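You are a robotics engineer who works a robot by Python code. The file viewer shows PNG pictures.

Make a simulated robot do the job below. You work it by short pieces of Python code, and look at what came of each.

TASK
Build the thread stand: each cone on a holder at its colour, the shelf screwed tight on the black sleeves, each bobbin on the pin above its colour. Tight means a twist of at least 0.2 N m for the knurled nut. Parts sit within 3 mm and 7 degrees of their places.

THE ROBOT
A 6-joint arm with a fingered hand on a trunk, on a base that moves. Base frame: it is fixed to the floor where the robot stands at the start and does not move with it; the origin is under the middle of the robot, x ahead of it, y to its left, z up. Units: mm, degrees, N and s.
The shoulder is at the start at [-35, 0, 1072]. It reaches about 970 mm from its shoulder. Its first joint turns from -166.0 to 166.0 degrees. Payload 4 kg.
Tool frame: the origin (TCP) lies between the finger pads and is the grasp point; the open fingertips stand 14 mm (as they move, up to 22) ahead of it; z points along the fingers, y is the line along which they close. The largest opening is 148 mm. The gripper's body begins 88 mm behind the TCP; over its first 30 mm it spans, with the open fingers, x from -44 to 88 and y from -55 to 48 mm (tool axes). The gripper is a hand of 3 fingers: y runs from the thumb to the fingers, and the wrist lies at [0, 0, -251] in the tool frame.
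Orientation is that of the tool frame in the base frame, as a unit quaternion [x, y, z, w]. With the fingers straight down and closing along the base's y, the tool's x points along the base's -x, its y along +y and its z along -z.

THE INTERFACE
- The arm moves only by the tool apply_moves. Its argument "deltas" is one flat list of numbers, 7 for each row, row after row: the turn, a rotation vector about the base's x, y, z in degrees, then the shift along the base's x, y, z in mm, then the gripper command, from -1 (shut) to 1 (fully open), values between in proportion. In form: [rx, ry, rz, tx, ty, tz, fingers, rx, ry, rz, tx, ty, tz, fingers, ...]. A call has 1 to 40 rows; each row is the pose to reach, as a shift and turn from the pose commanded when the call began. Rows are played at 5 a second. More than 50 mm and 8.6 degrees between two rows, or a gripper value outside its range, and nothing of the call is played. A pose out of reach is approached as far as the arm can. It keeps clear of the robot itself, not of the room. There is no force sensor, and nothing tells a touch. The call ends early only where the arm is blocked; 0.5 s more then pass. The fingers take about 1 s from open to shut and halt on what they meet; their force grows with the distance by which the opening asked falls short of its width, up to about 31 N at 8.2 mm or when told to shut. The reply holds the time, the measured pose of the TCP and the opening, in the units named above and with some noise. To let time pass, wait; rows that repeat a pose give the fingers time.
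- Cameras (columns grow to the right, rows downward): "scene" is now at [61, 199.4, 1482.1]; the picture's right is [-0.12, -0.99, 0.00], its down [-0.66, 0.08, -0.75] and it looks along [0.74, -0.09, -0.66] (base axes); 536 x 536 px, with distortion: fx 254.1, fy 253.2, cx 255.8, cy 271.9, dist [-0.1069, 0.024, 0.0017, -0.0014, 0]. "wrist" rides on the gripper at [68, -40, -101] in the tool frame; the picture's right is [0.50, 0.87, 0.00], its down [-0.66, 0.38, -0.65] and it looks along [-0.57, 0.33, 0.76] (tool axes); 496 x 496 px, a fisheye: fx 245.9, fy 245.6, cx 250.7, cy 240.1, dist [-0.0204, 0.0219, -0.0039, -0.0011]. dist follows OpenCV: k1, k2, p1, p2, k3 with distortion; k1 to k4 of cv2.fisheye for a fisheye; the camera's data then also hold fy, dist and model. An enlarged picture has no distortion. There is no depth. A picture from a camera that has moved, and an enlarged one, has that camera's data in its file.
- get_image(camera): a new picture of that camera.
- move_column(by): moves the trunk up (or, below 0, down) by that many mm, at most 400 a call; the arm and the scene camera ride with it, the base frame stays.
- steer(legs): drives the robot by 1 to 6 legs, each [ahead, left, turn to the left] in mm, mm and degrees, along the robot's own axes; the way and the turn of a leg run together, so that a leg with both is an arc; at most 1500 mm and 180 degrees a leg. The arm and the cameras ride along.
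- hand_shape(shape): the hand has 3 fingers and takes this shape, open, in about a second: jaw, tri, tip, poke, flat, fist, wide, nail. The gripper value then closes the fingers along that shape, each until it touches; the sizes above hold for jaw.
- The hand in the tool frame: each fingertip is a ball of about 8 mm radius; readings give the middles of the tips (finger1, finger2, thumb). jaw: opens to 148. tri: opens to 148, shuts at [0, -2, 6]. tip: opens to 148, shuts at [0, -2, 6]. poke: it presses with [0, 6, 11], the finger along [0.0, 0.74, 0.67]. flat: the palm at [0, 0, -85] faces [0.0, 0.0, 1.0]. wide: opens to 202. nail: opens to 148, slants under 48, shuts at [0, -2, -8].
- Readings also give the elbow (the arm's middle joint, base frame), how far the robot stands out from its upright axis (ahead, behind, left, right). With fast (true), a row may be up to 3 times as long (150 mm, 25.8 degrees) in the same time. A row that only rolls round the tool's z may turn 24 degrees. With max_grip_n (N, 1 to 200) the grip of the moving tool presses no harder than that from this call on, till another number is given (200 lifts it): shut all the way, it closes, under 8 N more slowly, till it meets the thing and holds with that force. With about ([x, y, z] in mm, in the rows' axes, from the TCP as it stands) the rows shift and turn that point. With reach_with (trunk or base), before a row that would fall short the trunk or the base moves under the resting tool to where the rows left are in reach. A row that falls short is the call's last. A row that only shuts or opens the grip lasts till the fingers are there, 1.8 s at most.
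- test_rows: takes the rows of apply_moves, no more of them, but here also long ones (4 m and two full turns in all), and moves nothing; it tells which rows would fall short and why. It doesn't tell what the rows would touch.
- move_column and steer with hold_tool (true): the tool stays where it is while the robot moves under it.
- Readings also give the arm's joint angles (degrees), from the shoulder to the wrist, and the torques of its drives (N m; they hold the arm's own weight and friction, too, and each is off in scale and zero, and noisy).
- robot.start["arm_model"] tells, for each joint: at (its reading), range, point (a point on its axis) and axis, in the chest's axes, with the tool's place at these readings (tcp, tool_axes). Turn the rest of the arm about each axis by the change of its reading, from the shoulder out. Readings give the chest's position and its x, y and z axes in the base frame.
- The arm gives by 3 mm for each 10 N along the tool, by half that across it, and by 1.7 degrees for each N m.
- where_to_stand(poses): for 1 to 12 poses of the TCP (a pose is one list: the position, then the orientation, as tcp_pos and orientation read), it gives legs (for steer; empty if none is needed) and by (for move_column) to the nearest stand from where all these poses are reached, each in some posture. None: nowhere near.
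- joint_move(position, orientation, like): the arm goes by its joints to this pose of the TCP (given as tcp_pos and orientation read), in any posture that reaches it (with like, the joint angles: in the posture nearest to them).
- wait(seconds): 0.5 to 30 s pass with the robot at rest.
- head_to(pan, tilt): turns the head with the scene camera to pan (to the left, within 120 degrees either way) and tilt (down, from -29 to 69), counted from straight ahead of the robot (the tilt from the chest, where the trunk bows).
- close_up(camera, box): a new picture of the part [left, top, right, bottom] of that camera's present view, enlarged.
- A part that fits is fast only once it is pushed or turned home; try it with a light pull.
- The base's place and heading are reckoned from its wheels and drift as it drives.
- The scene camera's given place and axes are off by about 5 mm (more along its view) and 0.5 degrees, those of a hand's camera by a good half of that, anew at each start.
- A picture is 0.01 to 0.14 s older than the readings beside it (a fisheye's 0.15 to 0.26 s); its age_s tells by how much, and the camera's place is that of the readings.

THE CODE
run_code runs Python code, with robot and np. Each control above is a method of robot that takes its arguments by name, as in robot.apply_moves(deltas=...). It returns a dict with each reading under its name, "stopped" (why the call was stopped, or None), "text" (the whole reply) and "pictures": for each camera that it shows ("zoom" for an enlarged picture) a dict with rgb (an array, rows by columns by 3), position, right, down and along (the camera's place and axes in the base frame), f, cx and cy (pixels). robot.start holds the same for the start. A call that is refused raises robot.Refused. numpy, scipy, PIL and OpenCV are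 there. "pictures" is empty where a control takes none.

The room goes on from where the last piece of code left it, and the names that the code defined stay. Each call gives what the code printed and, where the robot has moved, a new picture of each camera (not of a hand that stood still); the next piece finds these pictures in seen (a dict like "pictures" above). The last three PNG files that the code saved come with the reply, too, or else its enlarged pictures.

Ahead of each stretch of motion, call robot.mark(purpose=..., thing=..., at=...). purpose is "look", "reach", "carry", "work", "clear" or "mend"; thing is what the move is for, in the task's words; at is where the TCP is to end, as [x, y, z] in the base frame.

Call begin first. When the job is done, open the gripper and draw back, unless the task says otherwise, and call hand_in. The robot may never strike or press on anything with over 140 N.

Request:
begin()

```text
The code runs in /workdir/runs/start0.
time: 0.0
tcp_pos: [270.1, -317.1, 1100.6]
orientation: [-0.001, 1.0, 0.001, -0.001]
width: 147.9
shape: jaw
fingertips: [[70.6, 41.0, 6.1], [-70.4, 40.7, 5.4], [-0.1, -81.4, 6.0]]
joint angles: [51.5, 3.4, 0.0, 100.2, 8.0, 70.5, -143.7]
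joint torques: [1.98, -12.34, -0.04, -7.61, 0.0, -0.05, 0.06]
elbow: [64.0, -45.3, 1432.7]
trunk travel left (down, up): [-224.0, 93.0]
robot x, y, heading: [-2.9, -2.8, 0.1]
stands out: [352.0, 303.0, 345.0, 408.0]
chest position: [-64.0, 0.5, 1076.4]
chest axes: [[0.9856, 0.0, -0.169], [0.0, 1.0, 0.0], [0.169, 0.0, 0.9856]]
head pan, tilt: [-7.1, 41.4]
at 0 s; pictures: scene, wrist
```

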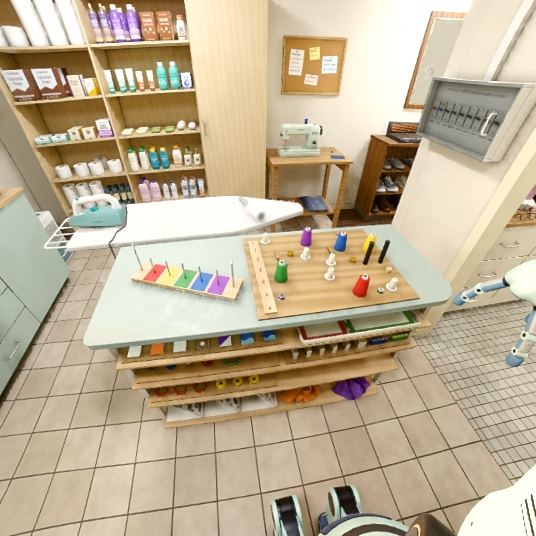

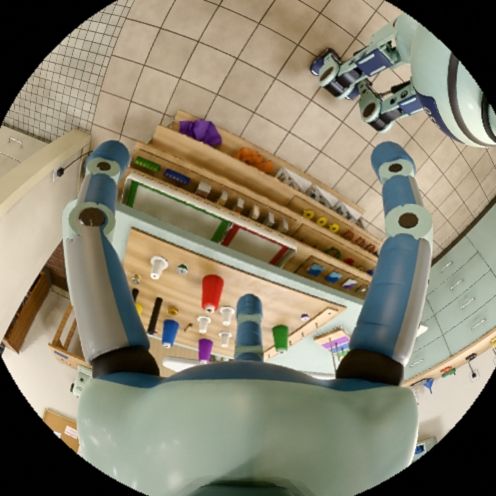

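```python
print(robot.start.keys())
for k,v in robot.start.items():
    if k not in('pictures','text'): print(k,v)
print({k:{a:b for a,b in v.items() if a!='rgb'} for k,v in robot.start['pictures'].items()})
from PIL import Image
import cv2
def cu(box,name,cam='scene'):
    r=robot.close_up(camera=cam,box=box)
    p=r['pictures']['zoom']
    Image.fromarray(p['rgb']).save(name+'.png')
    print(name,p['rgb'].shape,{a:b for a,b in p.items() if a!='rgb'})
    return p
A0=cu([120,215,250,345],'a')
B0=cu([235,210,335,320],'b')
C0=cu([320,215,425,320],'c')
```

```text
dict_keys(['stopped', 'text', 'time', 'tcp_pos', 'orientation', 'width', 'shape', 'fingertips', 'joint angles', 'joint torques', 'elbow', 'trunk travel left (down, up)', 'robot x, y, heading', 'stands out', 'chest position', 'chest axes', 'head pan, tilt', 'pictures', 'arm_model'])
stopped None
time 0.0
tcp_pos [270.1, -317.1, 1100.6]
orientation [-0.001, 1.0, 0.001, -0.001]
width 147.9
shape jaw
fingertips [[70.6, 41.0, 6.1], [-70.4, 40.7, 5.4], [-0.1, -81.4, 6.0]]
joint angles [51.5, 3.4, 0.0, 100.2, 8.0, 70.5, -143.7]
joint torques [1.98, -12.34, -0.04, -7.61, 0.0, -0.05, 0.06]
elbow [64.0, -45.3, 1432.7]
trunk travel left (down, up) [-224.0, 93.0]
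robot x, y, heading [-2.9, -2.8, 0.1]
stands out [352.0, 303.0, 345.0, 408.0]
chest position [-64.0, 0.5, 1076.4]
chest axes [[0.9856, 0.0, -0.169], [0.0, 1.0, 0.0], [0.169, 0.0, 0.9856]]
head pan, tilt [-7.1, 41.4]
arm_model {'at': [51.46, 3.4, 0.0, 100.19, 8.04, 70.49, -143.73], 'range': [[-164.0, 164.0], [-84.0, 118.0], [0.0, 0.0], [2.0, 147.0], [-164.0, 164.0], [-115.0, 115.0], [-172.0, 172.0]], 'point': [[30.0, 0.0, -167.5], [30.0, 0.0, 0.0], [34.2, -5.2, 112.1], [67.5, -47.1, 371.5], [140.0, -138.1, 382.5], [282.4, -316.8, 327.2], [294.2, -316.8, 258.2]], 'axis': [[0.0, 0.0, -1.0], [0.7822, 0.6231, 0.0], [0.0, 0.0, 0.0], [0.7822, 0.6231, 0.0], [0.6056, -0.7603, -0.235], [0.795, 0.5912, 0.136], [0.1688, -0.0003, -0.9856]], 'slides': [False, False, False, False, False, False, False], 'tcp': [324.7, -316.9, 80.2], 'tool_axes': [[-0.9856, 0.0005, -0.1688], [0.0005, 1.0, -0.0002], [0.1688, -0.0003, -0.9856]]}
{'scene': {'position': array([  61. ,  199.4, 1482.1]), 'right': array([-0.1233, -0.9924,  0.    ]), 'down': array([-0.6557,  0.0815, -0.7506]), 'along': array([ 0.7449, -0.0926, -0.6607]), 'f': 254.1, 'cx': 255.8, 'cy': 271.9, 'fy': 253.2, 'dist': array([-0.1069,  0.024 ,  0.0017, -0.0014,  0.    ]), 'model': 'radial', 'age_s': 0.015}, 'wrist': {'position': array([ 200.1, -357.6, 1203. ]), 'right': array([-4.991e-01,  8.666e-01,  7.000e-04]), 'down': array([0.6564, 0.3776, 0.6532]), 'along': array([ 0.5658,  0.3264, -0.7572]), 'f': 245.9, 'cx': 250.7, 'cy': 240.1, 'fy': 245.6, 'dist': array([-0.0204,  0.0219, -0.0039, -0.0011]), 'model': 'fisheye', 'age_s': 0.241}}
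a (536, 536, 3) {'position': array([  61. ,  199.4, 1482.1]), 'right': array([-0.1233, -0.9924,  0.    ]), 'down': array([-0.6557,  0.0815, -0.7506]), 'along': array([ 0.7449, -0.0926, -0.6607]), 'f': 1006.5, 'cx': 558.1, 'cy': 235.0, 'age_s': 0.015}
b (536, 536, 3) {'position': array([  61. ,  199.4, 1482.1]), 'right': array([-0.1233, -0.9924,  0.    ]), 'down': array([-0.6557,  0.0815, -0.7506]), 'along': array([ 0.7449, -0.0926, -0.6607]), 'f': 1212.3, 'cx': 125.1, 'cy': 302.4, 'age_s': 0.015}
c (536, 536, 3) {'position': array([  61. ,  199.4, 1482.1]), 'right': array([-0.1233, -0.9924,  0.    ]), 'down': array([-0.6557,  0.0815, -0.7506]), 'along': array([ 0.7449, -0.0926, -0.6607]), 'f': 1189.8, 'cx': -303.4, 'cy': 291.4, 'age_s': 0.015}
at 0 s; pictures: a.png, b.png, c.png
```

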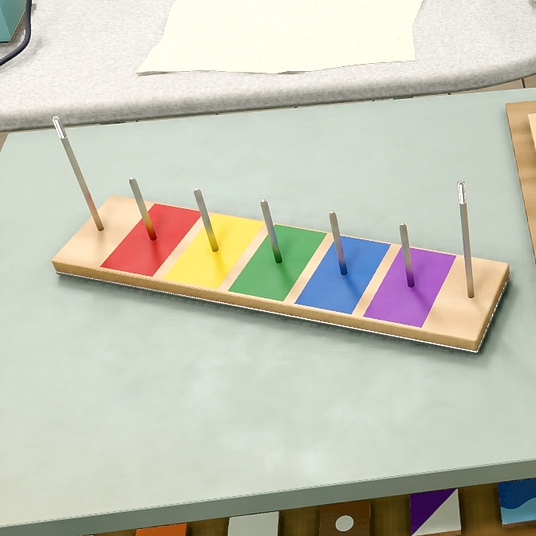

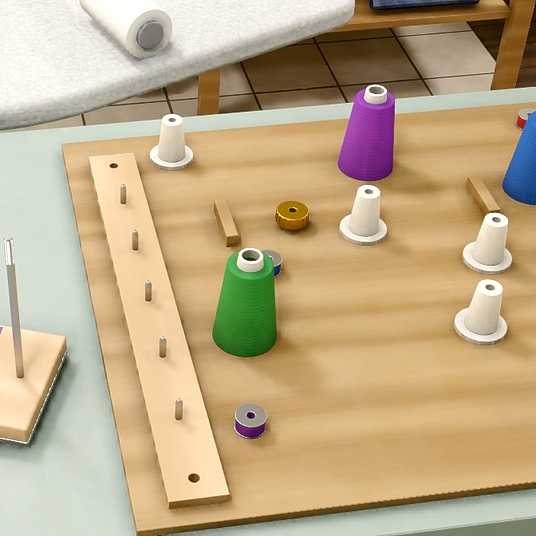

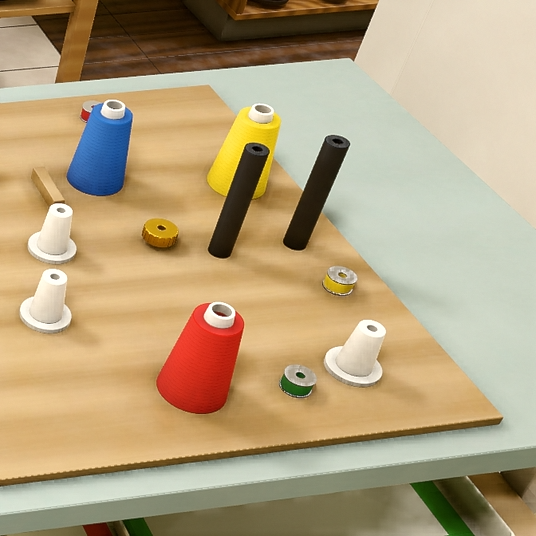

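```python
W0=cu([120,220,250,370],'a',cam='wrist')
W1=cu([220,250,370,380],'b',cam='wrist')
S1=cu([240,225,300,320],'c')
```

```text
a (496, 496, 3) {'position': array([ 200.1, -357.6, 1203. ]), 'right': array([-4.991e-01,  8.666e-01,  7.000e-04]), 'down': array([0.6564, 0.3776, 0.6532]), 'along': array([ 0.5658,  0.3264, -0.7572]), 'f': 658.1, 'cx': 467.7, 'cy': 59.9, 'age_s': 0.241}
b (496, 496, 3) {'position': array([ 200.1, -357.6, 1203. ]), 'right': array([-4.991e-01,  8.666e-01,  7.000e-04]), 'down': array([0.6564, 0.3776, 0.6532]), 'along': array([ 0.5658,  0.3264, -0.7572]), 'f': 662.2, 'cx': 94.0, 'cy': -1.4, 'age_s': 0.241}
c (536, 536, 3) {'position': array([  61. ,  199.4, 1482.1]), 'right': array([-0.1233, -0.9924,  0.    ]), 'down': array([-0.6557,  0.0815, -0.7506]), 'along': array([ 0.7449, -0.0926, -0.6607]), 'f': 1418.2, 'cx': 187.7, 'cy': 264.9, 'age_s': 0.015}
at 0 s; pictures: a.png, b.png, c.png
```

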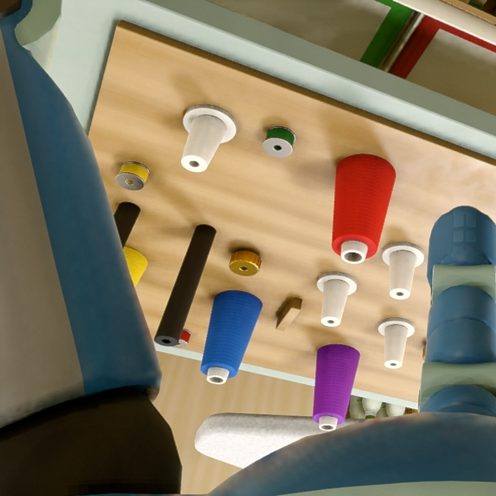

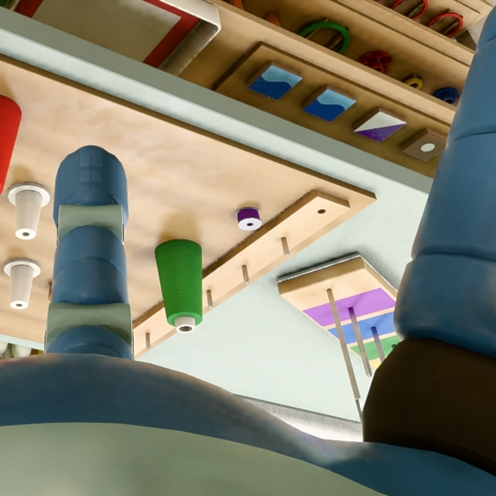

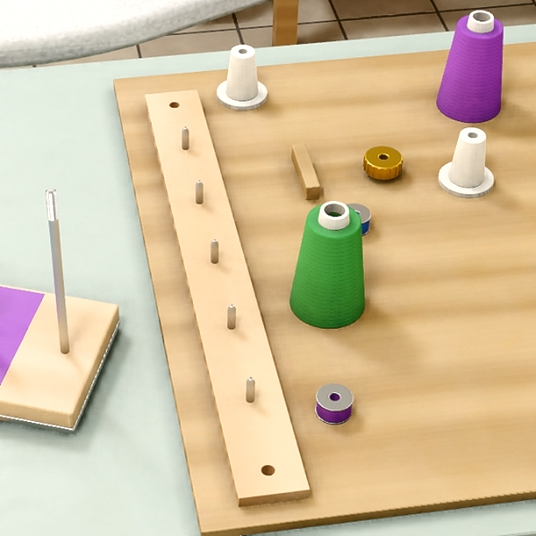

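```python
from scipy.spatial.transform import Rotation as Rot
np.set_printoptions(precision=1,suppress=True,linewidth=150)
def ray(p,uv):
    u,v=uv
    if 'dist' in p:
        K=np.array([[p['f'],0,p['cx']],[0,p['fy'],p['cy']],[0,0,1]])
        pt=np.array([[[u,v]]],float)
        if p['model']=='fisheye': x,y=cv2.fisheye.undistortPoints(pt,K,np.array(p['dist']))[0,0]
        else: x,y=cv2.undistortPointsIter(pt,K,np.array(p['dist']),None,None,(3,100,1e-9))[0,0]
    else:
        x=(u-p['cx'])/p['f']; y=(v-p['cy'])/p['f']
    d=p['right']*x+p['down']*y+p['along']
    return np.array(p['position'],float),d/np.linalg.norm(d)
def tri(*obs):
    A=np.zeros((3,3));b=np.zeros(3);rs=[]
    for p,uv in obs:
        o,d=ray(p,uv);M=np.eye(3)-np.outer(d,d);A+=M;b+=M@o;rs.append((o,M))
    X=np.linalg.solve(A,b)
    return X,np.array([np.linalg.norm(M@(X-o)) for o,M in rs])
def onz(p,uv,z):
    o,d=ray(p,uv);return o+d*(z-o[2])/d[2]
def proj(p,X):
    X=np.atleast_2d(np.array(X,float))-p['position']
    c=np.stack([X@p['right'],X@p['down'],X@p['along']],1)
    if 'dist' in p:
        K=np.array([[p['f'],0,p['cx']],[0,p['fy'],p['cy']],[0,0,1]])
        if p['model']=='fisheye': uv=cv2.fisheye.projectPoints(c[None],np.zeros(3),np.zeros(3),K,np.array(p['dist']))[0][0]
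        else: uv=cv2.projectPoints(c,np.zeros(3),np.zeros(3),K,np.array(p['dist']))[0][:,0]
    else: uv=np.stack([p['cx']+p['f']*c[:,0]/c[:,2],p['cy']+p['f']*c[:,1]/c[:,2]],1)
    return uv.squeeze()
for n,a,b in [('holderR',(372,326),(196,163)),('gbob',(300,375),(277,147)),('redcone',(221,309),(354,257)),('corner',(502,418),(119,22)),('ybob',(341,275),(131,182)),('nut',(161,228),(244,267)),('sl1',(257,149),(166,341)),('bluecone',(114,104),(216,378)),('h2',(55,276),(400,294)),('h3',(62,209),(332,322))]:
    print(n,*tri((C0,a),(W0,b)))
for n,a,b in [('green',(251,256),(185,327)),('pbob',(250,415),(250,224)),('hole',(194,478),(321,211)),('corner',(137,531),(376,195)),('pin',(179,400),(287,254))]:
    print(n,*tri((B0,a),(W1,b)))
print('post',*tri((A0,(470,296)),(W1,(329,289))))
print('basecorner',*tri((A0,(476,341)),(W1,(358,258))))
```

```text
holderR [ 606.2 -346.2  906.2] [6.1 6.1]
gbob [ 594.2 -297.1  877.4] [4.7 4.7]
redcone [ 602.4 -222.1  941.9] [4.4 4.4]
corner [ 546.6 -425.4  864.3] [6.4 6.4]
ybob [ 694.1 -383.4  875.9] [5.4 5.4]
nut [ 767.5 -268.6  876.3] [5.1 5.1]
sl1 [ 749.3 -313.   963.3] [4.6 4.6]
bluecone [ 860.3 -250.6  937.1] [5.5 5.5]
h2 [ 689.8 -145.6  905.4] [4. 4.]
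h3 [ 766.  -178.3  905.8] [4.8 4.8]
green [706.8  30.1 939.4] [2.9 2.9]
pbob [613.   45.3 877.6] [2.7 2.7]
hole [566.7  91.4 873.9] [1.9 1.9]
corner [535.6 132.8 862.7] [3.2 3.2]
pin [621.3  93.3 890.2] [2.5 2.5]
post [672.5 199.  876.5] [1.7 1.7]
basecorner [626.2 197.5 866.3] [4.3 4.3]
at 0 s; pictures: none, as the robot has not moved
```

```python
S=robot.start['pictures']['scene']
print('floor', onz(S,(167,428),0), onz(S,(378,395),0))
print('table front', onz(S,(100,344),850),onz(S,(250,324),850),onz(S,(430,302),850))
print('table back', onz(S,(125,247),850),onz(S,(385,225),850))
print('wheel', [onz(S,(343,487),z) for z in (0,100,200,300)])
for n,uv in [('postL',(101,229)),('r',(153,238)),('y',(215,250)),('g',(279,262)),('b',(344,273)),('p',(410,285)),('postR',(471,296))]:
    print(n,onz(A0,uv,872))
for n,uv,z in [('h0',(172,120),905),('h4',(369,191),905),('pcone',(376,92),939),('nut1',(292,211),876),('bbob',(270,258),877),('hole far',(114,165),870)]:
    print(n,onz(B0,uv,z))
for n,uv,z in [('rbob',(91,104),877),('ycone',(262,108),939),('sl2',(338,141),963)]:
    print(n,onz(C0,uv,z))
Q=[0,1,0,0]
def wts(ps,q=Q):
    r=robot.where_to_stand(poses=[list(p)+list(q) for p in ps]); print(r['text'])
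wts([(930,-240,880)])
wts([(930,-240,880),(880,100,900)])
wts([(700,200,1050),(800,550,1050)])
wts([(700,200,1050),(800,550,1050),(600,-346,900)])
wts([(700,200,1050),(800,550,1050),(880,100,900),(690,-145,900)])
```

```text
floor [534.  618.1   0. ] [ 555.3 -586.5    0. ]
table front [511.  605.5 850. ] [535.5 158.3 850. ] [ 542.1 -472.1  850. ]
table back [1009.4  658.2  850. ] [1047.5 -572.5  850. ]
wheel [array([ 164.3, -227.1,    0. ]), array([ 157.3, -198.3,  100. ]), array([ 150.4, -169.6,  200. ]), array([ 143.4, -140.8,  300. ])]
postL [809.2 531.9 872. ]
r [790.4 482.  872. ]
y [766.7 423.6 872. ]
g [743.4 365.  872. ]
b [721.9 307.  872. ]
p [699.5 249.6 872. ]
postR [679.4 197.9 872. ]
h0 [944.7  48.5 905. ]
h4 [822.1 -92.9 905. ]
pcone [ 914.1 -120.2  939. ]
nut1 [840.9 -36.7 876. ]
bbob [781.7  -5.3 877. ]
hole far [933.3 100.8 870. ]
rbob [ 961.5 -285.1  877. ]
ycone [ 845.6 -375.3  939. ]
sl2 [ 759.5 -385.8  963. ]
legs: None
by: None
legs: None
by: None
legs: [[225.0, 375.0, 0.0]]
by: 0.0
legs: None
by: None
legs: [[225.0, 300.0, 0.0], [0.0, 0.0, 90.0]]
by: 0.0
at 0 s; pictures: scene, wrist
```

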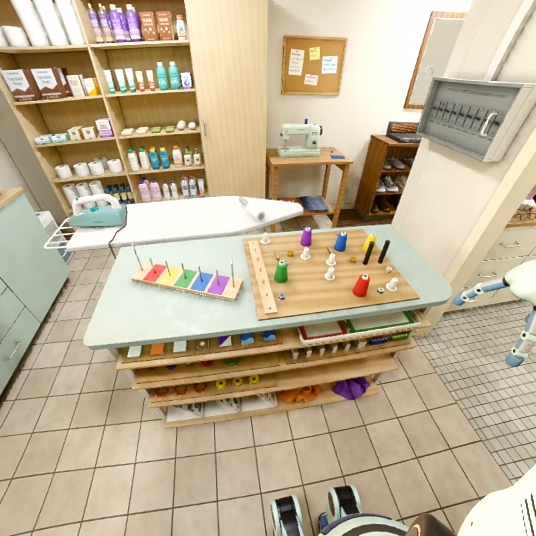

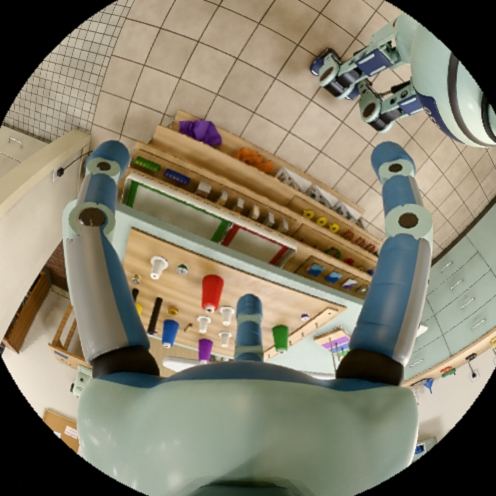

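```python
def wts(ps,q=Q):
    r=robot.where_to_stand(poses=[list(map(float,p))+list(map(float,q)) for p in ps]); return r['text'].replace('\n',' ')
for x in (700,750,800,850,880,900,920,960):
    print(x,wts([(x,0,880)]),'|',wts([(x,-285,880)]))
R0=Rot.from_quat(Q)
for t in (10,20,30,45):
    q=(Rot.from_euler('y',-t,degrees=True)*R0).as_quat()
    print(t,wts([(961,-285,872)],q),'|',wts([(945,48,895)],q))
r=robot.test_rows(deltas=[0,0,0,690,32,-225,1]);print(r['text'])
r=robot.test_rows(deltas=[0,0,0,380,317,-225,1]);print(r['text'])
r=robot.test_rows(deltas=[0,0,0,420,317,-225,1]);print(r['text'])
```

```text
700 legs: [[150.0, 0.0, 0.0]] by: 0.0 | legs: [[225.0, -75.0, 0.0]] by: 0.0
750 legs: [[225.0, 0.0, 0.0]] by: 0.0 | legs: [[225.0, -150.0, 0.0]] by: 0.0
800 legs: [[225.0, 0.0, 0.0]] by: 0.0 | legs: [[225.0, -225.0, 0.0]] by: 0.0
850 legs: [[225.0, 0.0, 0.0]] by: 0.0 | legs: [[225.0, -225.0, 0.0]] by: 0.0
880 legs: [[225.0, 0.0, 0.0], [0.0, 0.0, -60.0]] by: 0.0 | legs: [[225.0, -225.0, 0.0], [0.0, 0.0, 60.0]] by: 0.0
900 legs: [[225.0, 0.0, 0.0], [0.0, 0.0, -90.0]] by: 0.0 | legs: [[225.0, -225.0, 0.0], [0.0, 0.0, 90.0]] by: 0.0
920 legs: None by: None | legs: [[600.0, -900.0, 0.0], [0.0, 0.0, -60.0]] by: 0.0
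960 legs: None by: None | legs: None by: None
10 legs: [[600.0, -900.0, 0.0], [0.0, 0.0, -60.0]] by: 0.0 | legs: [[225.0, 0.0, 0.0], [0.0, 0.0, -90.0]] by: 0.0
20 legs: [[225.0, -300.0, 0.0]] by: 0.0 | legs: [[225.0, 0.0, 0.0]] by: 0.0
30 legs: [[225.0, -225.0, 0.0]] by: 0.0 | legs: [[225.0, 0.0, 0.0]] by: 0.0
45 legs: [[225.0, -225.0, 0.0]] by: 0.0 | legs: [[225.0, 0.0, 0.0]] by: 0.0
would fall short: row 1 (row 1: the arm is stretched; short by 375.0 mm and 0.0 degrees; no clear posture reaches the last pose from here; it does with the base 450.0 mm ahead and 0.0 to the left; with reach_with the robot looks for a place from which the rows are in reach)
fingertips at the last pose, as now bent (base frame): [[888.0, -244.0, 870.0], [1030.0, -244.0, 870.0], [959.0, -367.0, 870.0]]
every row is in reach
fingertips at the last pose, as now bent (base frame): [[578.0, 41.0, 870.0], [720.0, 41.0, 870.0], [649.0, -82.0, 870.0]]
would fall short: row 1 (row 1: the arm is stretched; short by 3.0 mm and 0.0 degrees; the last pose is in reach with the trunk moved by 50.0 mm; with reach_with the robot looks for a place from which the rows are in reach)
fingertips at the last pose, as now bent (base frame): [[618.0, 41.0, 870.0], [760.0, 41.0, 870.0], [689.0, -82.0, 870.0]]
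at 0 s; pictures: scene, wrist
```

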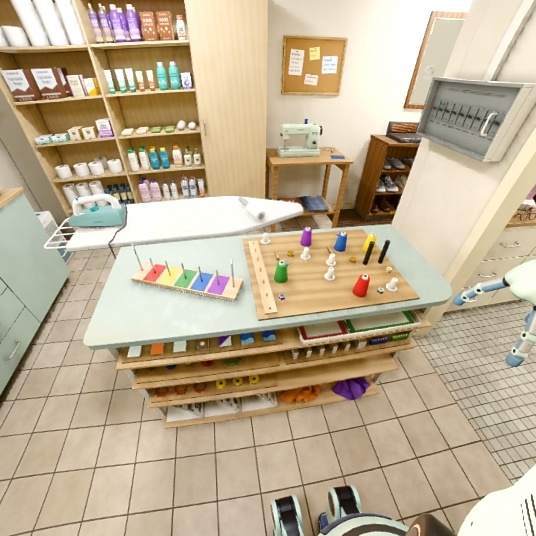

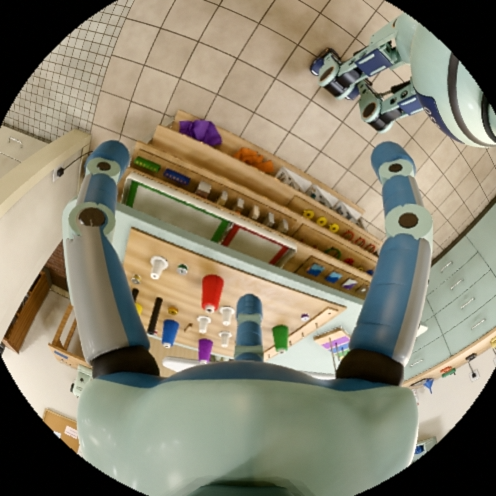

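```python
for x in (700,710,720,740,760):
    r=robot.test_rows(deltas=[0,0,0,x-270,317,-225,1]);print(x,r['text'].split('\n')[0][:260])
W2=cu([290,10,496,170],'a',cam='wrist')
S2=cu([250,400,536,536],'b')
```

```text
700 would fall short: row 1 (row 1: the arm is stretched; short by 17.0 mm and 0.0 degrees; the last pose is in reach with the trunk moved by 50.0 mm; with reach_with the robot looks for a place from which the rows are in reach)
710 would fall short: row 1 (row 1: the arm is stretched; short by 31.0 mm and 0.0 degrees; no clear posture reaches the last pose from here; it does with the base 100.0 mm ahead and 0.0 to the left; it does with the tool turned by [21.0, -21.0, 0.0] degrees about
720 would fall short: row 1 (row 1: the arm is stretched; short by 44.0 mm and 0.0 degrees; no clear posture reaches the last pose from here; it does with the base 100.0 mm ahead and 0.0 to the left; it does with the tool turned by [21.0, -21.0, 0.0] degrees about
740 would fall short: row 1 (row 1: the arm is stretched; short by 72.0 mm and 0.0 degrees; no clear posture reaches the last pose from here; it does with the base 200.0 mm ahead and 0.0 to the left; it does with the tool turned by [0.0, -30.0, 0.0] degrees about 
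760 would fall short: row 1 (row 1: the arm is stretched; short by 100.0 mm and 0.0 degrees; no clear posture reaches the last pose from here; it does with the base 200.0 mm ahead and 0.0 to the left; it does with the tool turned by [0.0, -30.0, 0.0] degrees about
a (496, 496, 3) {'position': array([ 200.1, -357.6, 1203. ]), 'right': array([-0.5,  0.9,  0. ]), 'down': array([0.7, 0.4, 0.7]), 'along': array([ 0.6,  0.3, -0.8]), 'f': 250.7, 'cx': -41.9, 'cy': 537.5, 'age_s': 0.241}
b (536, 536, 3) {'position': array([  61. ,  199.4, 1482.1]), 'right': array([-0.1, -1. ,  0. ]), 'down': array([-0.7,  0.1, -0.8]), 'along': array([ 0.7, -0.1, -0.7]), 'f': 419.1, 'cx': 9.6, 'cy': 1.0, 'age_s': 0.015}
at 0 s; pictures: scene, wrist, a.png, b.png
```

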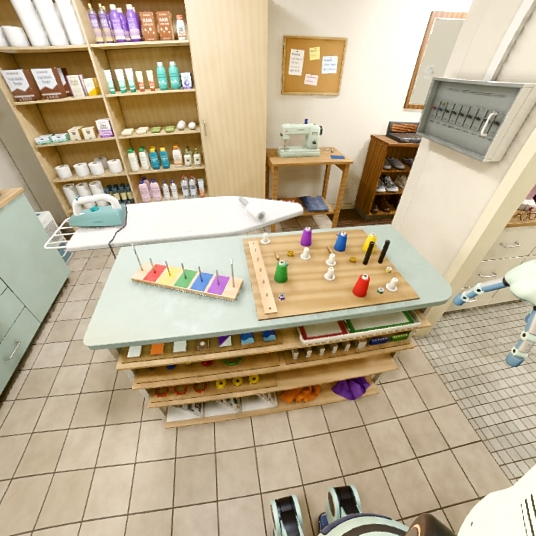

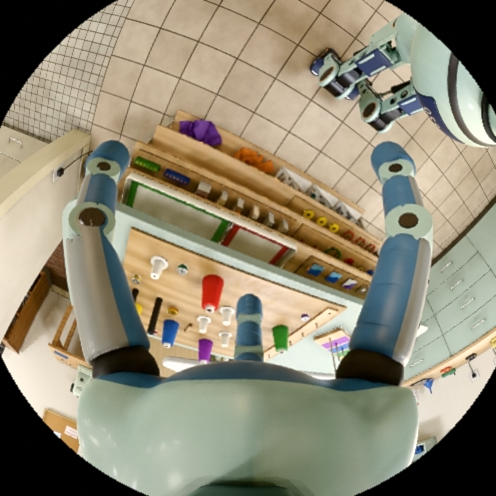

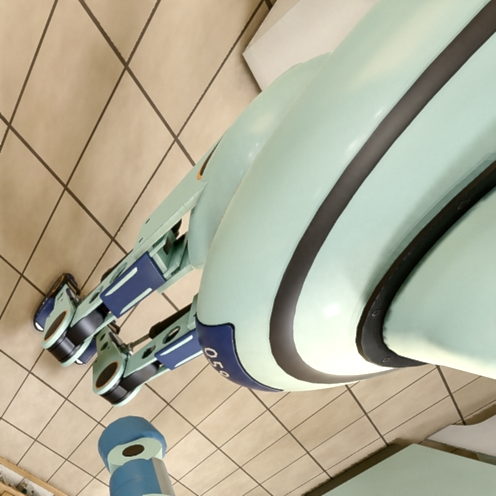

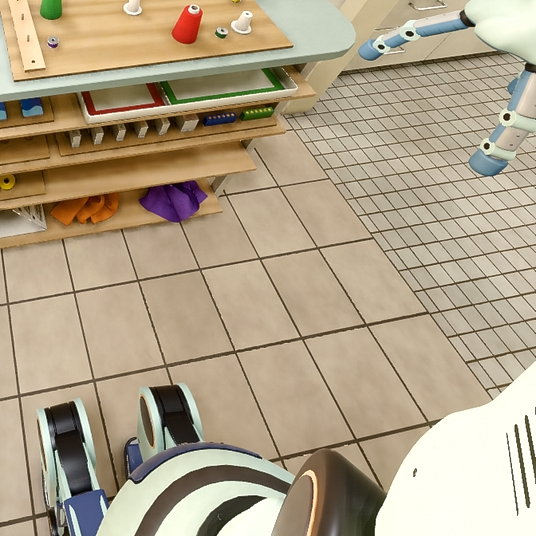

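```python
print(tri((S2,(168,387)),(W2,(62,364))))
print(tri((S2,(62,403)),(W2,(118,404))))
print('chest front',onz(S2,(185,444),900),onz(S2,(185,444),800),onz(S2,(185,444),700))
W=robot.start['pictures']['wrist']
W3=cu([110,100,250,240],'a',cam='wrist')
S3=cu([330,280,450,410],'b')
```

```text
(array([136.9, -97.1, 457.6]), array([4.5, 4.5]))
(array([133.5,  96.8, 463.4]), array([1.8, 1.8]))
chest front [ 61.1  30.6 900. ] [ 61.1   1.5 800. ] [ 61.1 -27.5 700. ]
a (496, 496, 3) {'position': array([ 200.1, -357.6, 1203. ]), 'right': array([-0.5,  0.9,  0. ]), 'down': array([0.7, 0.4, 0.7]), 'along': array([ 0.6,  0.3, -0.8]), 'f': 666.0, 'cx': 497.6, 'cy': 496.2, 'age_s': 0.241}
b (536, 536, 3) {'position': array([  61. ,  199.4, 1482.1]), 'right': array([-0.1, -1. ,  0. ]), 'down': array([-0.7,  0.1, -0.8]), 'along': array([ 0.7, -0.1, -0.7]), 'f': 952.2, 'cx': -271.7, 'cy': -30.8, 'age_s': 0.015}
at 0 s; pictures: a.png, b.png
```

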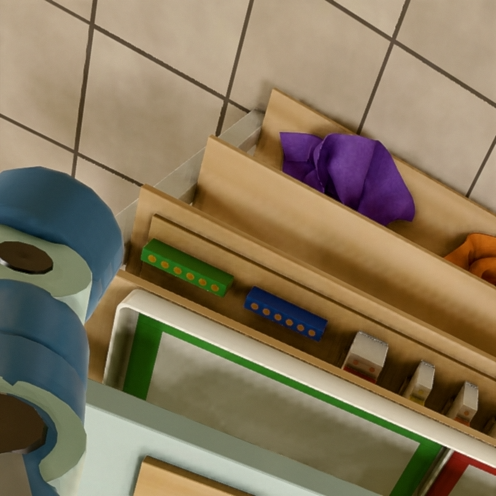

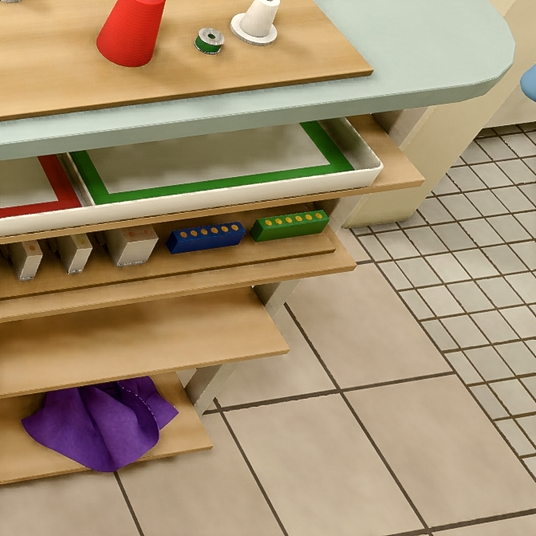

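```python
for a,b in [((213,447),(274,89)),((289,350),(209,136)),((355,266),(143,184)),((373,71),(143,457))]:
    print(tri((S3,a),(W3,b)))
print(onz(S3,(425,182),660),onz(S3,(425,182),680))
print(onz(S3,(300,100),852), onz(S3,(50,140),852))
```

```text
(array([ 524.6, -543.5,   98.2]), array([7.2, 7.2]))
(array([ 529.9, -548.6,  365.2]), array([7.2, 7.2]))
(array([ 531.8, -550.6,  547.5]), array([8., 8.]))
(array([ 547.4, -426.6,  863. ]), array([6.2, 6.2]))
[ 565.3 -595.   660. ] [ 553.  -575.6  680. ]
[ 540.1 -359.3  852. ] [ 525. -128.  852.]
at 0 s; pictures: none, as the robot has not moved
```

```python
robot.mark(purpose="reach",thing="holder",at=[605,-320,1170])
r=robot.move_column(by=70);print(r['text'])
r=robot.steer(legs=[[330,0,0]]);print(r['text'])
r=robot.head_to(pan=-12,tilt=58);print(r['text'])
```

```text
time: 1.4
tcp_pos: [267.7, -316.5, 1168.9]
orientation: [-0.001, 1.0, 0.001, 0.0]
width: 147.9
shape: jaw
fingertips: [[70.6, 41.0, 6.1], [-70.4, 40.7, 5.4], [-0.1, -81.4, 6.0]]
joint angles: [51.2, 4.2, 0.0, 103.3, 5.2, 68.6, -142.9]
joint torques: [1.67, -11.76, -0.16, -7.44, 0.09, -0.05, 0.05]
elbow: [62.3, -47.2, 1506.4]
trunk travel left (down, up): [-294.0, 23.0]
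robot x, y, heading: [-2.8, -2.8, 0.1]
stands out: [350.0, 262.0, 344.0, 408.0]
chest position: [-49.1, 0.5, 1149.4]
chest axes: [[0.9942, 0.0, -0.1072], [0.0, 1.0, 0.0001], [0.1072, -0.0001, 0.9942]]
head pan, tilt: [-7.1, 41.4]
time: 7.8
tcp_pos: [530.9, -314.8, 1169.6]
orientation: [-0.001, 1.0, -0.001, 0.001]
width: 147.9
shape: jaw
fingertips: [[70.6, 41.0, 6.1], [-70.4, 40.7, 5.4], [-0.1, -81.4, 6.0]]
joint angles: [51.2, 4.1, 0.0, 103.2, 5.2, 68.7, -142.9]
joint torques: [1.54, -12.05, -0.18, -7.4, 0.01, -0.06, 0.05]
elbow: [325.1, -48.2, 1510.1]
trunk travel left (down, up): [-294.0, 23.0]
robot x, y, heading: [260.5, 0.6, 0.4]
stands out: [352.0, 261.0, 345.0, 408.0]
chest position: [212.7, 0.3, 1149.0]
chest axes: [[0.9941, 0.0045, -0.1081], [-0.0046, 1.0, 0.0], [0.1081, 0.0005, 0.9941]]
head pan, tilt: [-7.1, 41.4]
stopped in leg 1: the robot was blocked (the scanner: something stands in the base's way); the commanded pose is now the measured one
time: 9.0
tcp_pos: [531.0, -314.8, 1169.6]
orientation: [-0.001, 1.0, -0.001, 0.001]
width: 147.9
shape: jaw
fingertips: [[70.6, 41.0, 6.1], [-70.4, 40.7, 5.4], [-0.1, -81.4, 6.0]]
joint angles: [51.2, 4.1, 0.0, 103.2, 5.2, 68.7, -142.9]
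joint torques: [1.59, -11.75, -0.2, -7.57, -0.02, -0.01, 0.03]
elbow: [325.1, -48.2, 1510.1]
trunk travel left (down, up): [-294.0, 23.0]
robot x, y, heading: [260.5, 0.6, 0.4]
stands out: [352.0, 261.0, 346.0, 408.0]
chest position: [212.7, 0.3, 1149.0]
chest axes: [[0.9941, 0.0045, -0.1081], [-0.0046, 1.0, 0.0], [0.1081, 0.0005, 0.9941]]
head pan, tilt: [-12.0, 58.1]
at 9 s; pictures: scene, wrist
```

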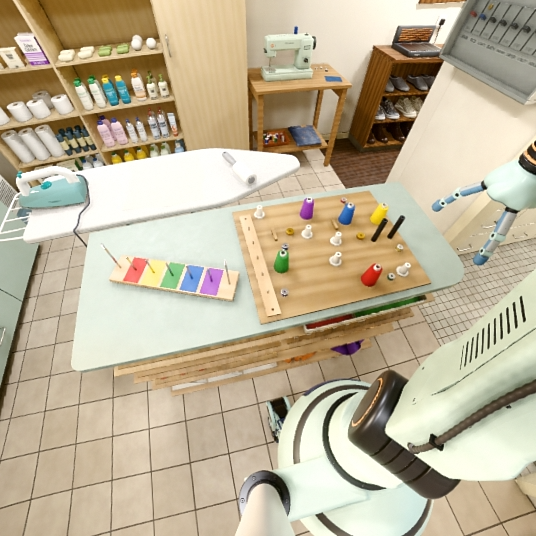

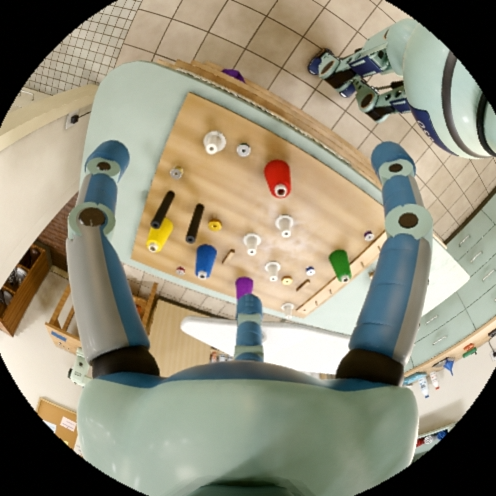

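```python
np.set_printoptions(precision=2,suppress=True,linewidth=150)
for i in range(4):
    r=robot.get_image(camera='wrist');p=r['pictures']['wrist']
    print(r.get('tcp_pos'),r.get('orientation'),p['position'],np.round(p['along'],4).tolist(),np.round(p['right'],4).tolist())
print(r.keys(), r['text'])
def full(cam):
    return robot.get_image(camera=cam)['pictures'][cam]
def zoom(cam,X,half,pf=None):
    pf=pf or full(cam)
    u,v=proj(pf,X); n=pf['rgb'].shape[0]
    u=min(max(u,half),n-half);v=min(max(v,half),n-half)
    return robot.close_up(camera=cam,box=[int(round(u-half)),int(round(v-half)),int(round(u+half)),int(round(v+half))])['pictures']['zoom']
def save(ps,name,cols=2):
    ims=[p['rgb'] if isinstance(p,dict) else p for p in ps]
    h=max(i.shape[0] for i in ims);w=max(i.shape[1] for i in ims)
    cols=min(cols,len(ims));rows=-(-len(ims)//cols)
    M=np.zeros((h*rows,w*cols,3),np.uint8)
    for k,i in enumerate(ims): M[(k//cols)*h:(k//cols)*h+i.shape[0],(k%cols)*w:(k%cols)*w+i.shape[1]]=i
    Image.fromarray(M).save(name+'.png')
SF=full('scene');WF=full('wrist')
Z1=[zoom('scene',X,40,SF) for X in [(790,480,910),(700,250,910)]]
save(Z1,'a')
Z2=[zoom('wrist',X,42,WF) for X in [(610,-310,880),(760,-330,900)]]
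save(Z2,'b')
for p in Z1+Z2: print(p['f'],p['cx'],p['cy'])
```

```text
None None [ 464.3 -354.5 1271.9] [0.5671, 0.3287, -0.7552] [-0.5033, 0.8641, -0.0019]
None None [ 464.3 -354.5 1271.9] [0.5671, 0.3287, -0.7552] [-0.5033, 0.8641, -0.0019]
None None [ 464.3 -354.5 1271.9] [0.5671, 0.3287, -0.7552] [-0.5033, 0.8641, -0.0019]
None None [ 464.3 -354.5 1271.9] [0.5671, 0.3287, -0.7552] [-0.5033, 0.8641, -0.0019]
dict_keys(['stopped', 'text', 'taken', 'pictures']) taken
1566.2 1064.2 327.4
1672.0 579.7 254.6
1207.2 364.7 715.6
1281.7 625.1 376.7
at 9 s; pictures: a.png, b.png
```

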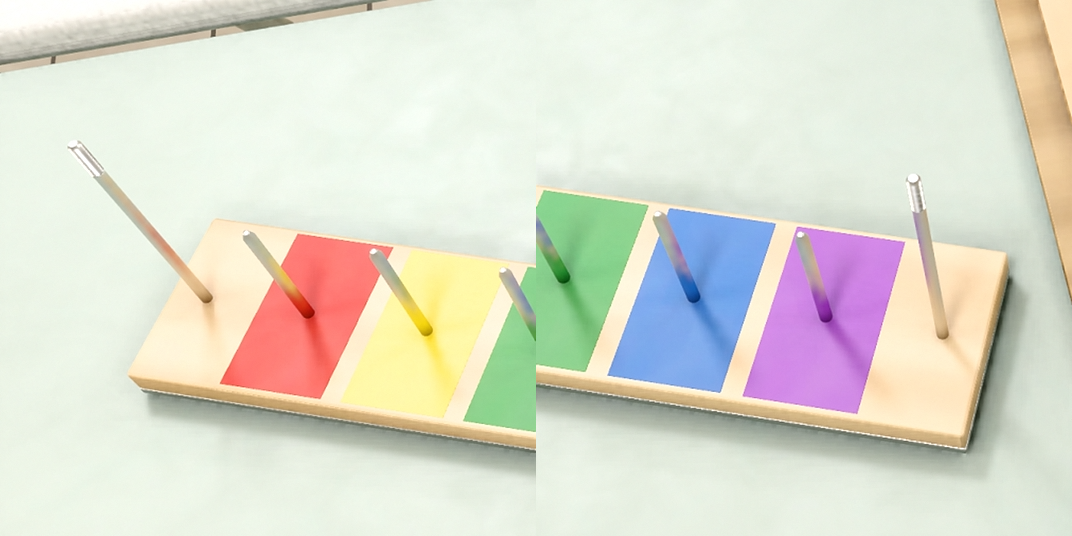

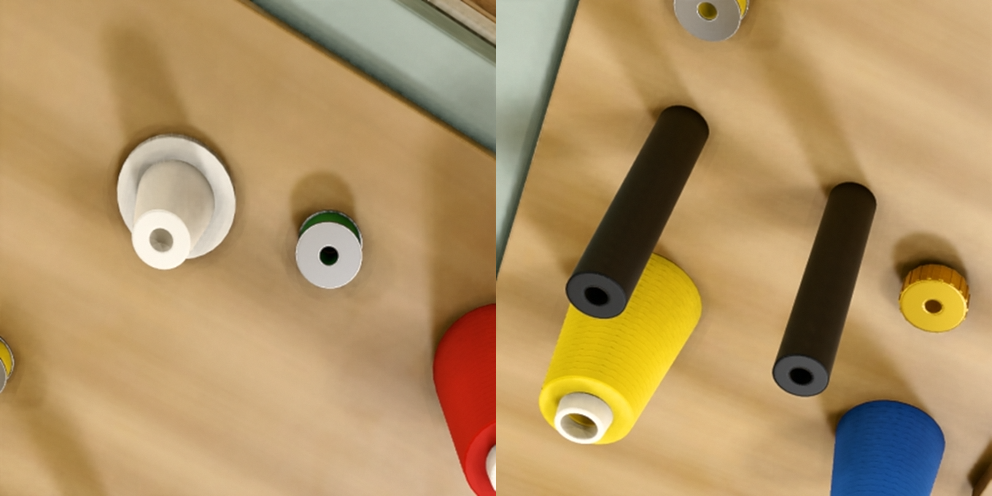

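```python
P={'hR':(606,-346,905),'h2':(690,-146,905),'h3':(766,-178,905),'h4':(822,-93,905),'h0':(945,48,905),
'cR':(602,-222,940),'cG':(707,30,940),'cB':(860,-251,940),'cP':(914,-120,940),'cY':(846,-375,940),
's1':(749,-313,963),'s2':(760,-386,963),'n1':(841,-37,875),'n2':(767,-269,875),
'bG':(594,-297,876),'bY':(694,-383,876),'bP':(613,45,876),'bB':(782,-5,876),'bR':(961,-285,876),
'o1':(567,91,870),'o2':(933,101,870)}
P={k:np.array(v,float) for k,v in P.items()}
def rect(p,C,half=20,res=0.2):
    n=int(2*half/res);g=(np.arange(n)-(n-1)/2)*res
    # image up = +x, image left = +y
    GY,GX=np.meshgrid(-g,-g)
    X=np.stack([C[0]+GX,C[1]+GY,np.full_like(GX,C[2])],-1).reshape(-1,3)
    uv=proj(p,X).reshape(n,n,2).astype(np.float32)
    return cv2.remap(p['rgb'],uv[...,0],uv[...,1],cv2.INTER_CUBIC)
def lab(im,t,cross=True):
    im=im.copy();cv2.putText(im,t,(3,14),cv2.FONT_HERSHEY_SIMPLEX,0.5,(255,0,255),1)
    if cross:
        h,w=im.shape[:2];cv2.drawMarker(im,(w//2,h//2),(0,255,255),cv2.MARKER_CROSS,9,1)
    return im
V={}
V['s1']={k:zoom('scene',X,30,SF) for k,X in P.items()}
V['w1']={k:zoom('wrist',X,35,WF) for k,X in P.items()}
save([lab(rect(V['s1'][k],P[k],25,0.25),k) for k in P],'a',6)
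save([lab(rect(V['w1'][k],P[k],25,0.25),k) for k in P],'b',6)
```

```text
at 9 s; pictures: a.png, b.png
```

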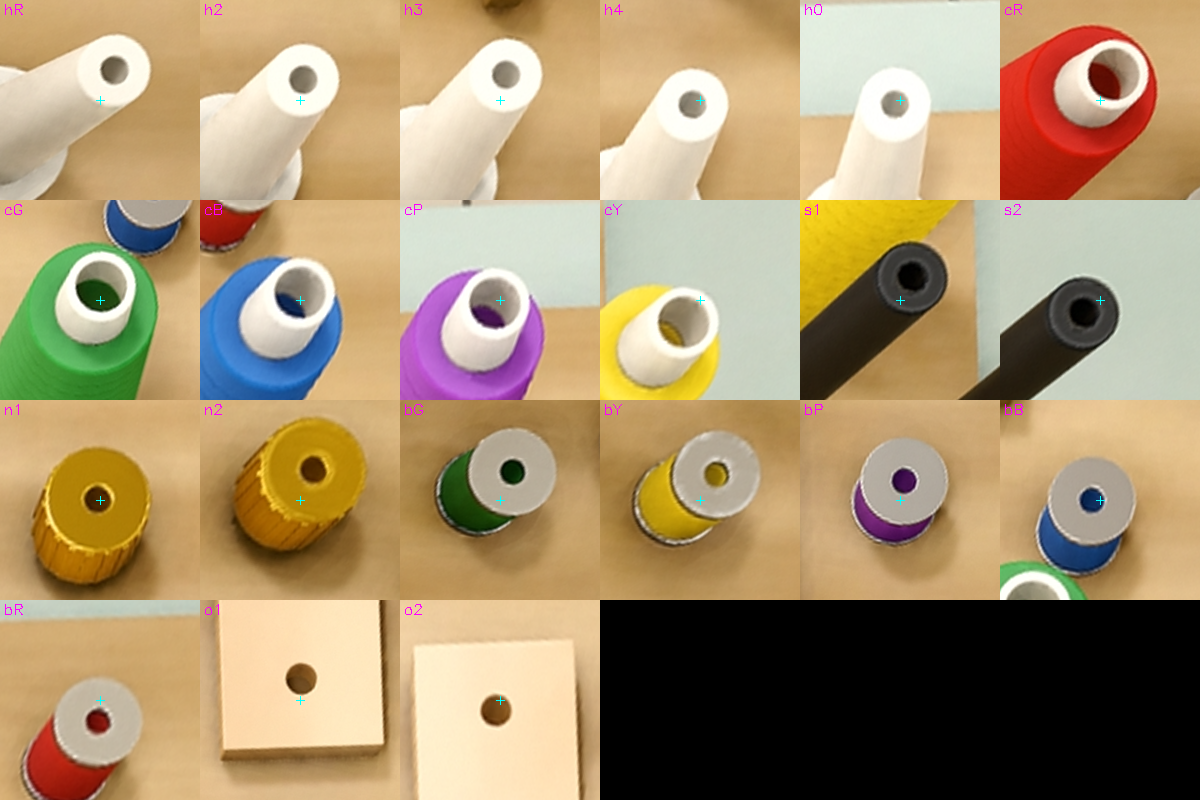

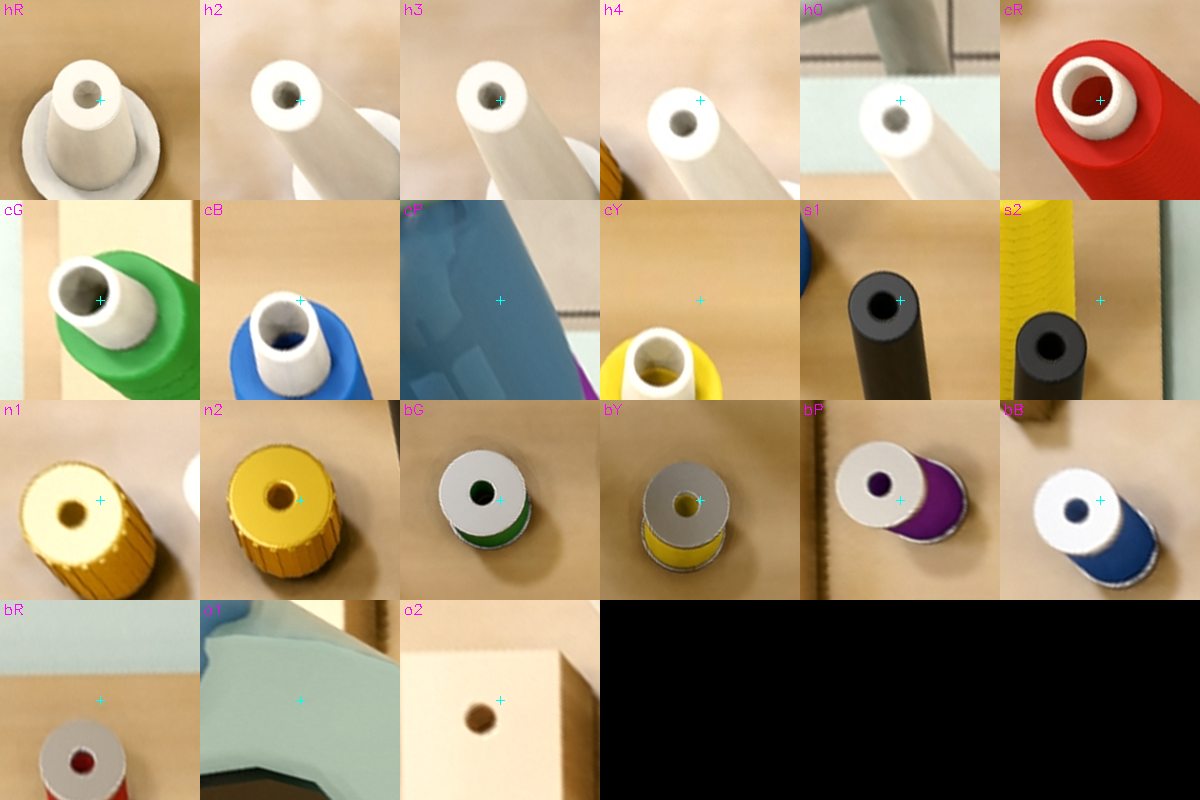

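```python
from scipy import ndimage as ndi
from scipy.optimize import least_squares
def samp(p,X):
    uv=proj(p,X.reshape(-1,3)).reshape(X.shape[:-1]+(2,)).astype(np.float32)
    return cv2.remap(p['rgb'].astype(np.float32),uv[...,0],uv[...,1],cv2.INTER_CUBIC,borderMode=cv2.BORDER_REPLICATE)
def circfit(p,C,r,w=0.8,sign=0,arc=None,fixr=False,it=3,n=72):
    """refine horizontal circle at height C[2]; sign +1: brighter outside"""
    C=np.array(C,float).copy()
    th=np.linspace(0,2*np.pi,n,endpoint=False) if arc is None else np.radians(np.concatenate([np.arange(a,b,2.5) for a,b in np.reshape(arc,(-1,2))]))
    D=np.stack([np.cos(th),np.sin(th),0*th],1)
    for i in range(it):
        s=np.linspace(-w,w,41)
        I=samp(p,C+D[:,None,:]*(r+s)[None,:,None])
        G=ndi.gaussian_filter1d(I,2.0,axis=1,order=1,mode='nearest')
        g=np.linalg.norm(G,axis=2) if sign==0 else sign*G.sum(2)
        k=np.clip(g.argmax(1),1,39);ii=np.arange(len(th))
        a,b,c=g[ii,k-1],g[ii,k],g[ii,k+1];off=np.clip(0.5*(a-c)/(a-2*b+c-1e-9),-1,1)
        e=C[:2]+D[:,:2]*(r+s[k]+off*(s[1]-s[0]))[:,None]
        ok=b>0.25*np.median(b)
        f=lambda x:(np.linalg.norm(e[ok]-x[:2],axis=1)-(r if fixr else x[2]))
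        o=least_squares(f,[C[0],C[1],r],loss='cauchy',f_scale=0.08)
        C[:2]=o.x[:2];r=r if fixr else o.x[2]
    return C,r,np.median(np.abs(o.fun))
def findhole(p,C,r,rng=15,sign=1):
    res=0.25;half=rng+r+3
    im=rect(p,C,half,res).astype(np.float32).mean(2);im=np.log(im+25)
    gy=ndi.gaussian_filter(im,1.2,order=(1,0));gx=ndi.gaussian_filter(im,1.2,order=(0,1))
    th=np.linspace(0,2*np.pi,32,endpoint=False);R=r/res;acc=[]
    for t in th:
        g=sign*(gx*np.cos(t)+gy*np.sin(t))
        acc.append(np.sqrt(np.clip(ndi.shift(g,(-R*np.sin(t),-R*np.cos(t)),order=1),0,None)))
    sc=np.sort(np.array(acc),0)[:24].mean(0);n=im.shape[0];m=int((r+3)/res);sc[:m]=0;sc[-m:]=0;sc[:,:m]=0;sc[:,-m:]=0
    i,j=np.unravel_index(sc.argmax(),sc.shape)
    return np.array([C[0]-(i-(n-1)/2)*res,C[1]-(j-(n-1)/2)*res,C[2]]),sc.max()
def drawc(p,C,rs,half=15,res=0.15,t=''):
    im=rect(p,C,half,res);n=im.shape[0]
    for r in np.atleast_1d(rs):
        for a in np.arange(0,360,10): 
            x=(n-1)/2+r/res*np.cos(np.radians(a));y=(n-1)/2+r/res*np.sin(np.radians(a))
            if 0<=x<n-1 and 0<=y<n-1: im[int(round(y)),int(round(x))]=(0,255,255)
    return lab(im,t,False)
HR={'h':3.5,'c':6.2,'s':3.6,'n':3.0,'b':3.0,'o':3.8}
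OBS={}  # (view,name)->(pic,uv,rad/dist)
def measure(view,keys=None,rng=18,show='a'):
    ims=[]
    for k,p in V[view].items():
        if keys and k not in keys: continue
        C,sc=findhole(p,P[k],HR[k[0]],rng)
        C,r,e=circfit(p,C,HR[k[0]],sign=1)
        OBS[view,k]=(p,proj(p,C),r/(p['position'][2]-C[2]))
        ims.append(drawc(p,C,r,t='%s %.2f %.2f'%(k,r,e)))
    save(ims,show,6)
measure('s1',show='a');measure('w1',[k for k in P if k not in('cP','o1')],show='b')
for k in P:
    if ('w1',k) in OBS:
        X,e=tri(OBS['s1',k][:2],OBS['w1',k][:2]);print(k,X,e)
```

```text
hR [ 607.04 -342.73  912.42] [2.43 2.43]
h2 [ 690.73 -144.28  908.83] [1.63 1.63]
h3 [ 767.35 -176.82  908.01] [2.16 2.16]
h4 [816.78 -89.52 907.  ] [1.85 1.85]
h0 [941.85  49.71 905.21] [1.31 1.31]
cR [ 603.47 -220.8   946.09] [1.57 1.57]
cG [707.54  30.69 943.18] [0.54 0.54]
cB [ 855.63 -247.33  942.15] [3.02 3.02]
cY [ 833.08 -365.3   942.64] [3.71 3.71]
s1 [ 746.59 -309.29  968.43] [3.08 3.08]
s2 [ 748.11 -373.94  968.45] [3.43 3.43]
n1 [834.28 -33.88 880.68] [1.65 1.65]
n2 [ 765.45 -265.56  882.78] [2.85 2.85]
bG [ 594.97 -293.5   884.52] [1.95 1.95]
bY [ 692.01 -379.07  883.69] [3.14 3.14]
bP [615.1   45.12 881.02] [0.19 0.19]
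bB [777.91  -1.65 879.5 ] [1.13 1.13]
bR [ 949.08 -280.89  877.54] [3.58 3.58]
o2 [925.83 102.69 873.35] [0.95 0.95]
at 9 s; pictures: a.png, b.png
```

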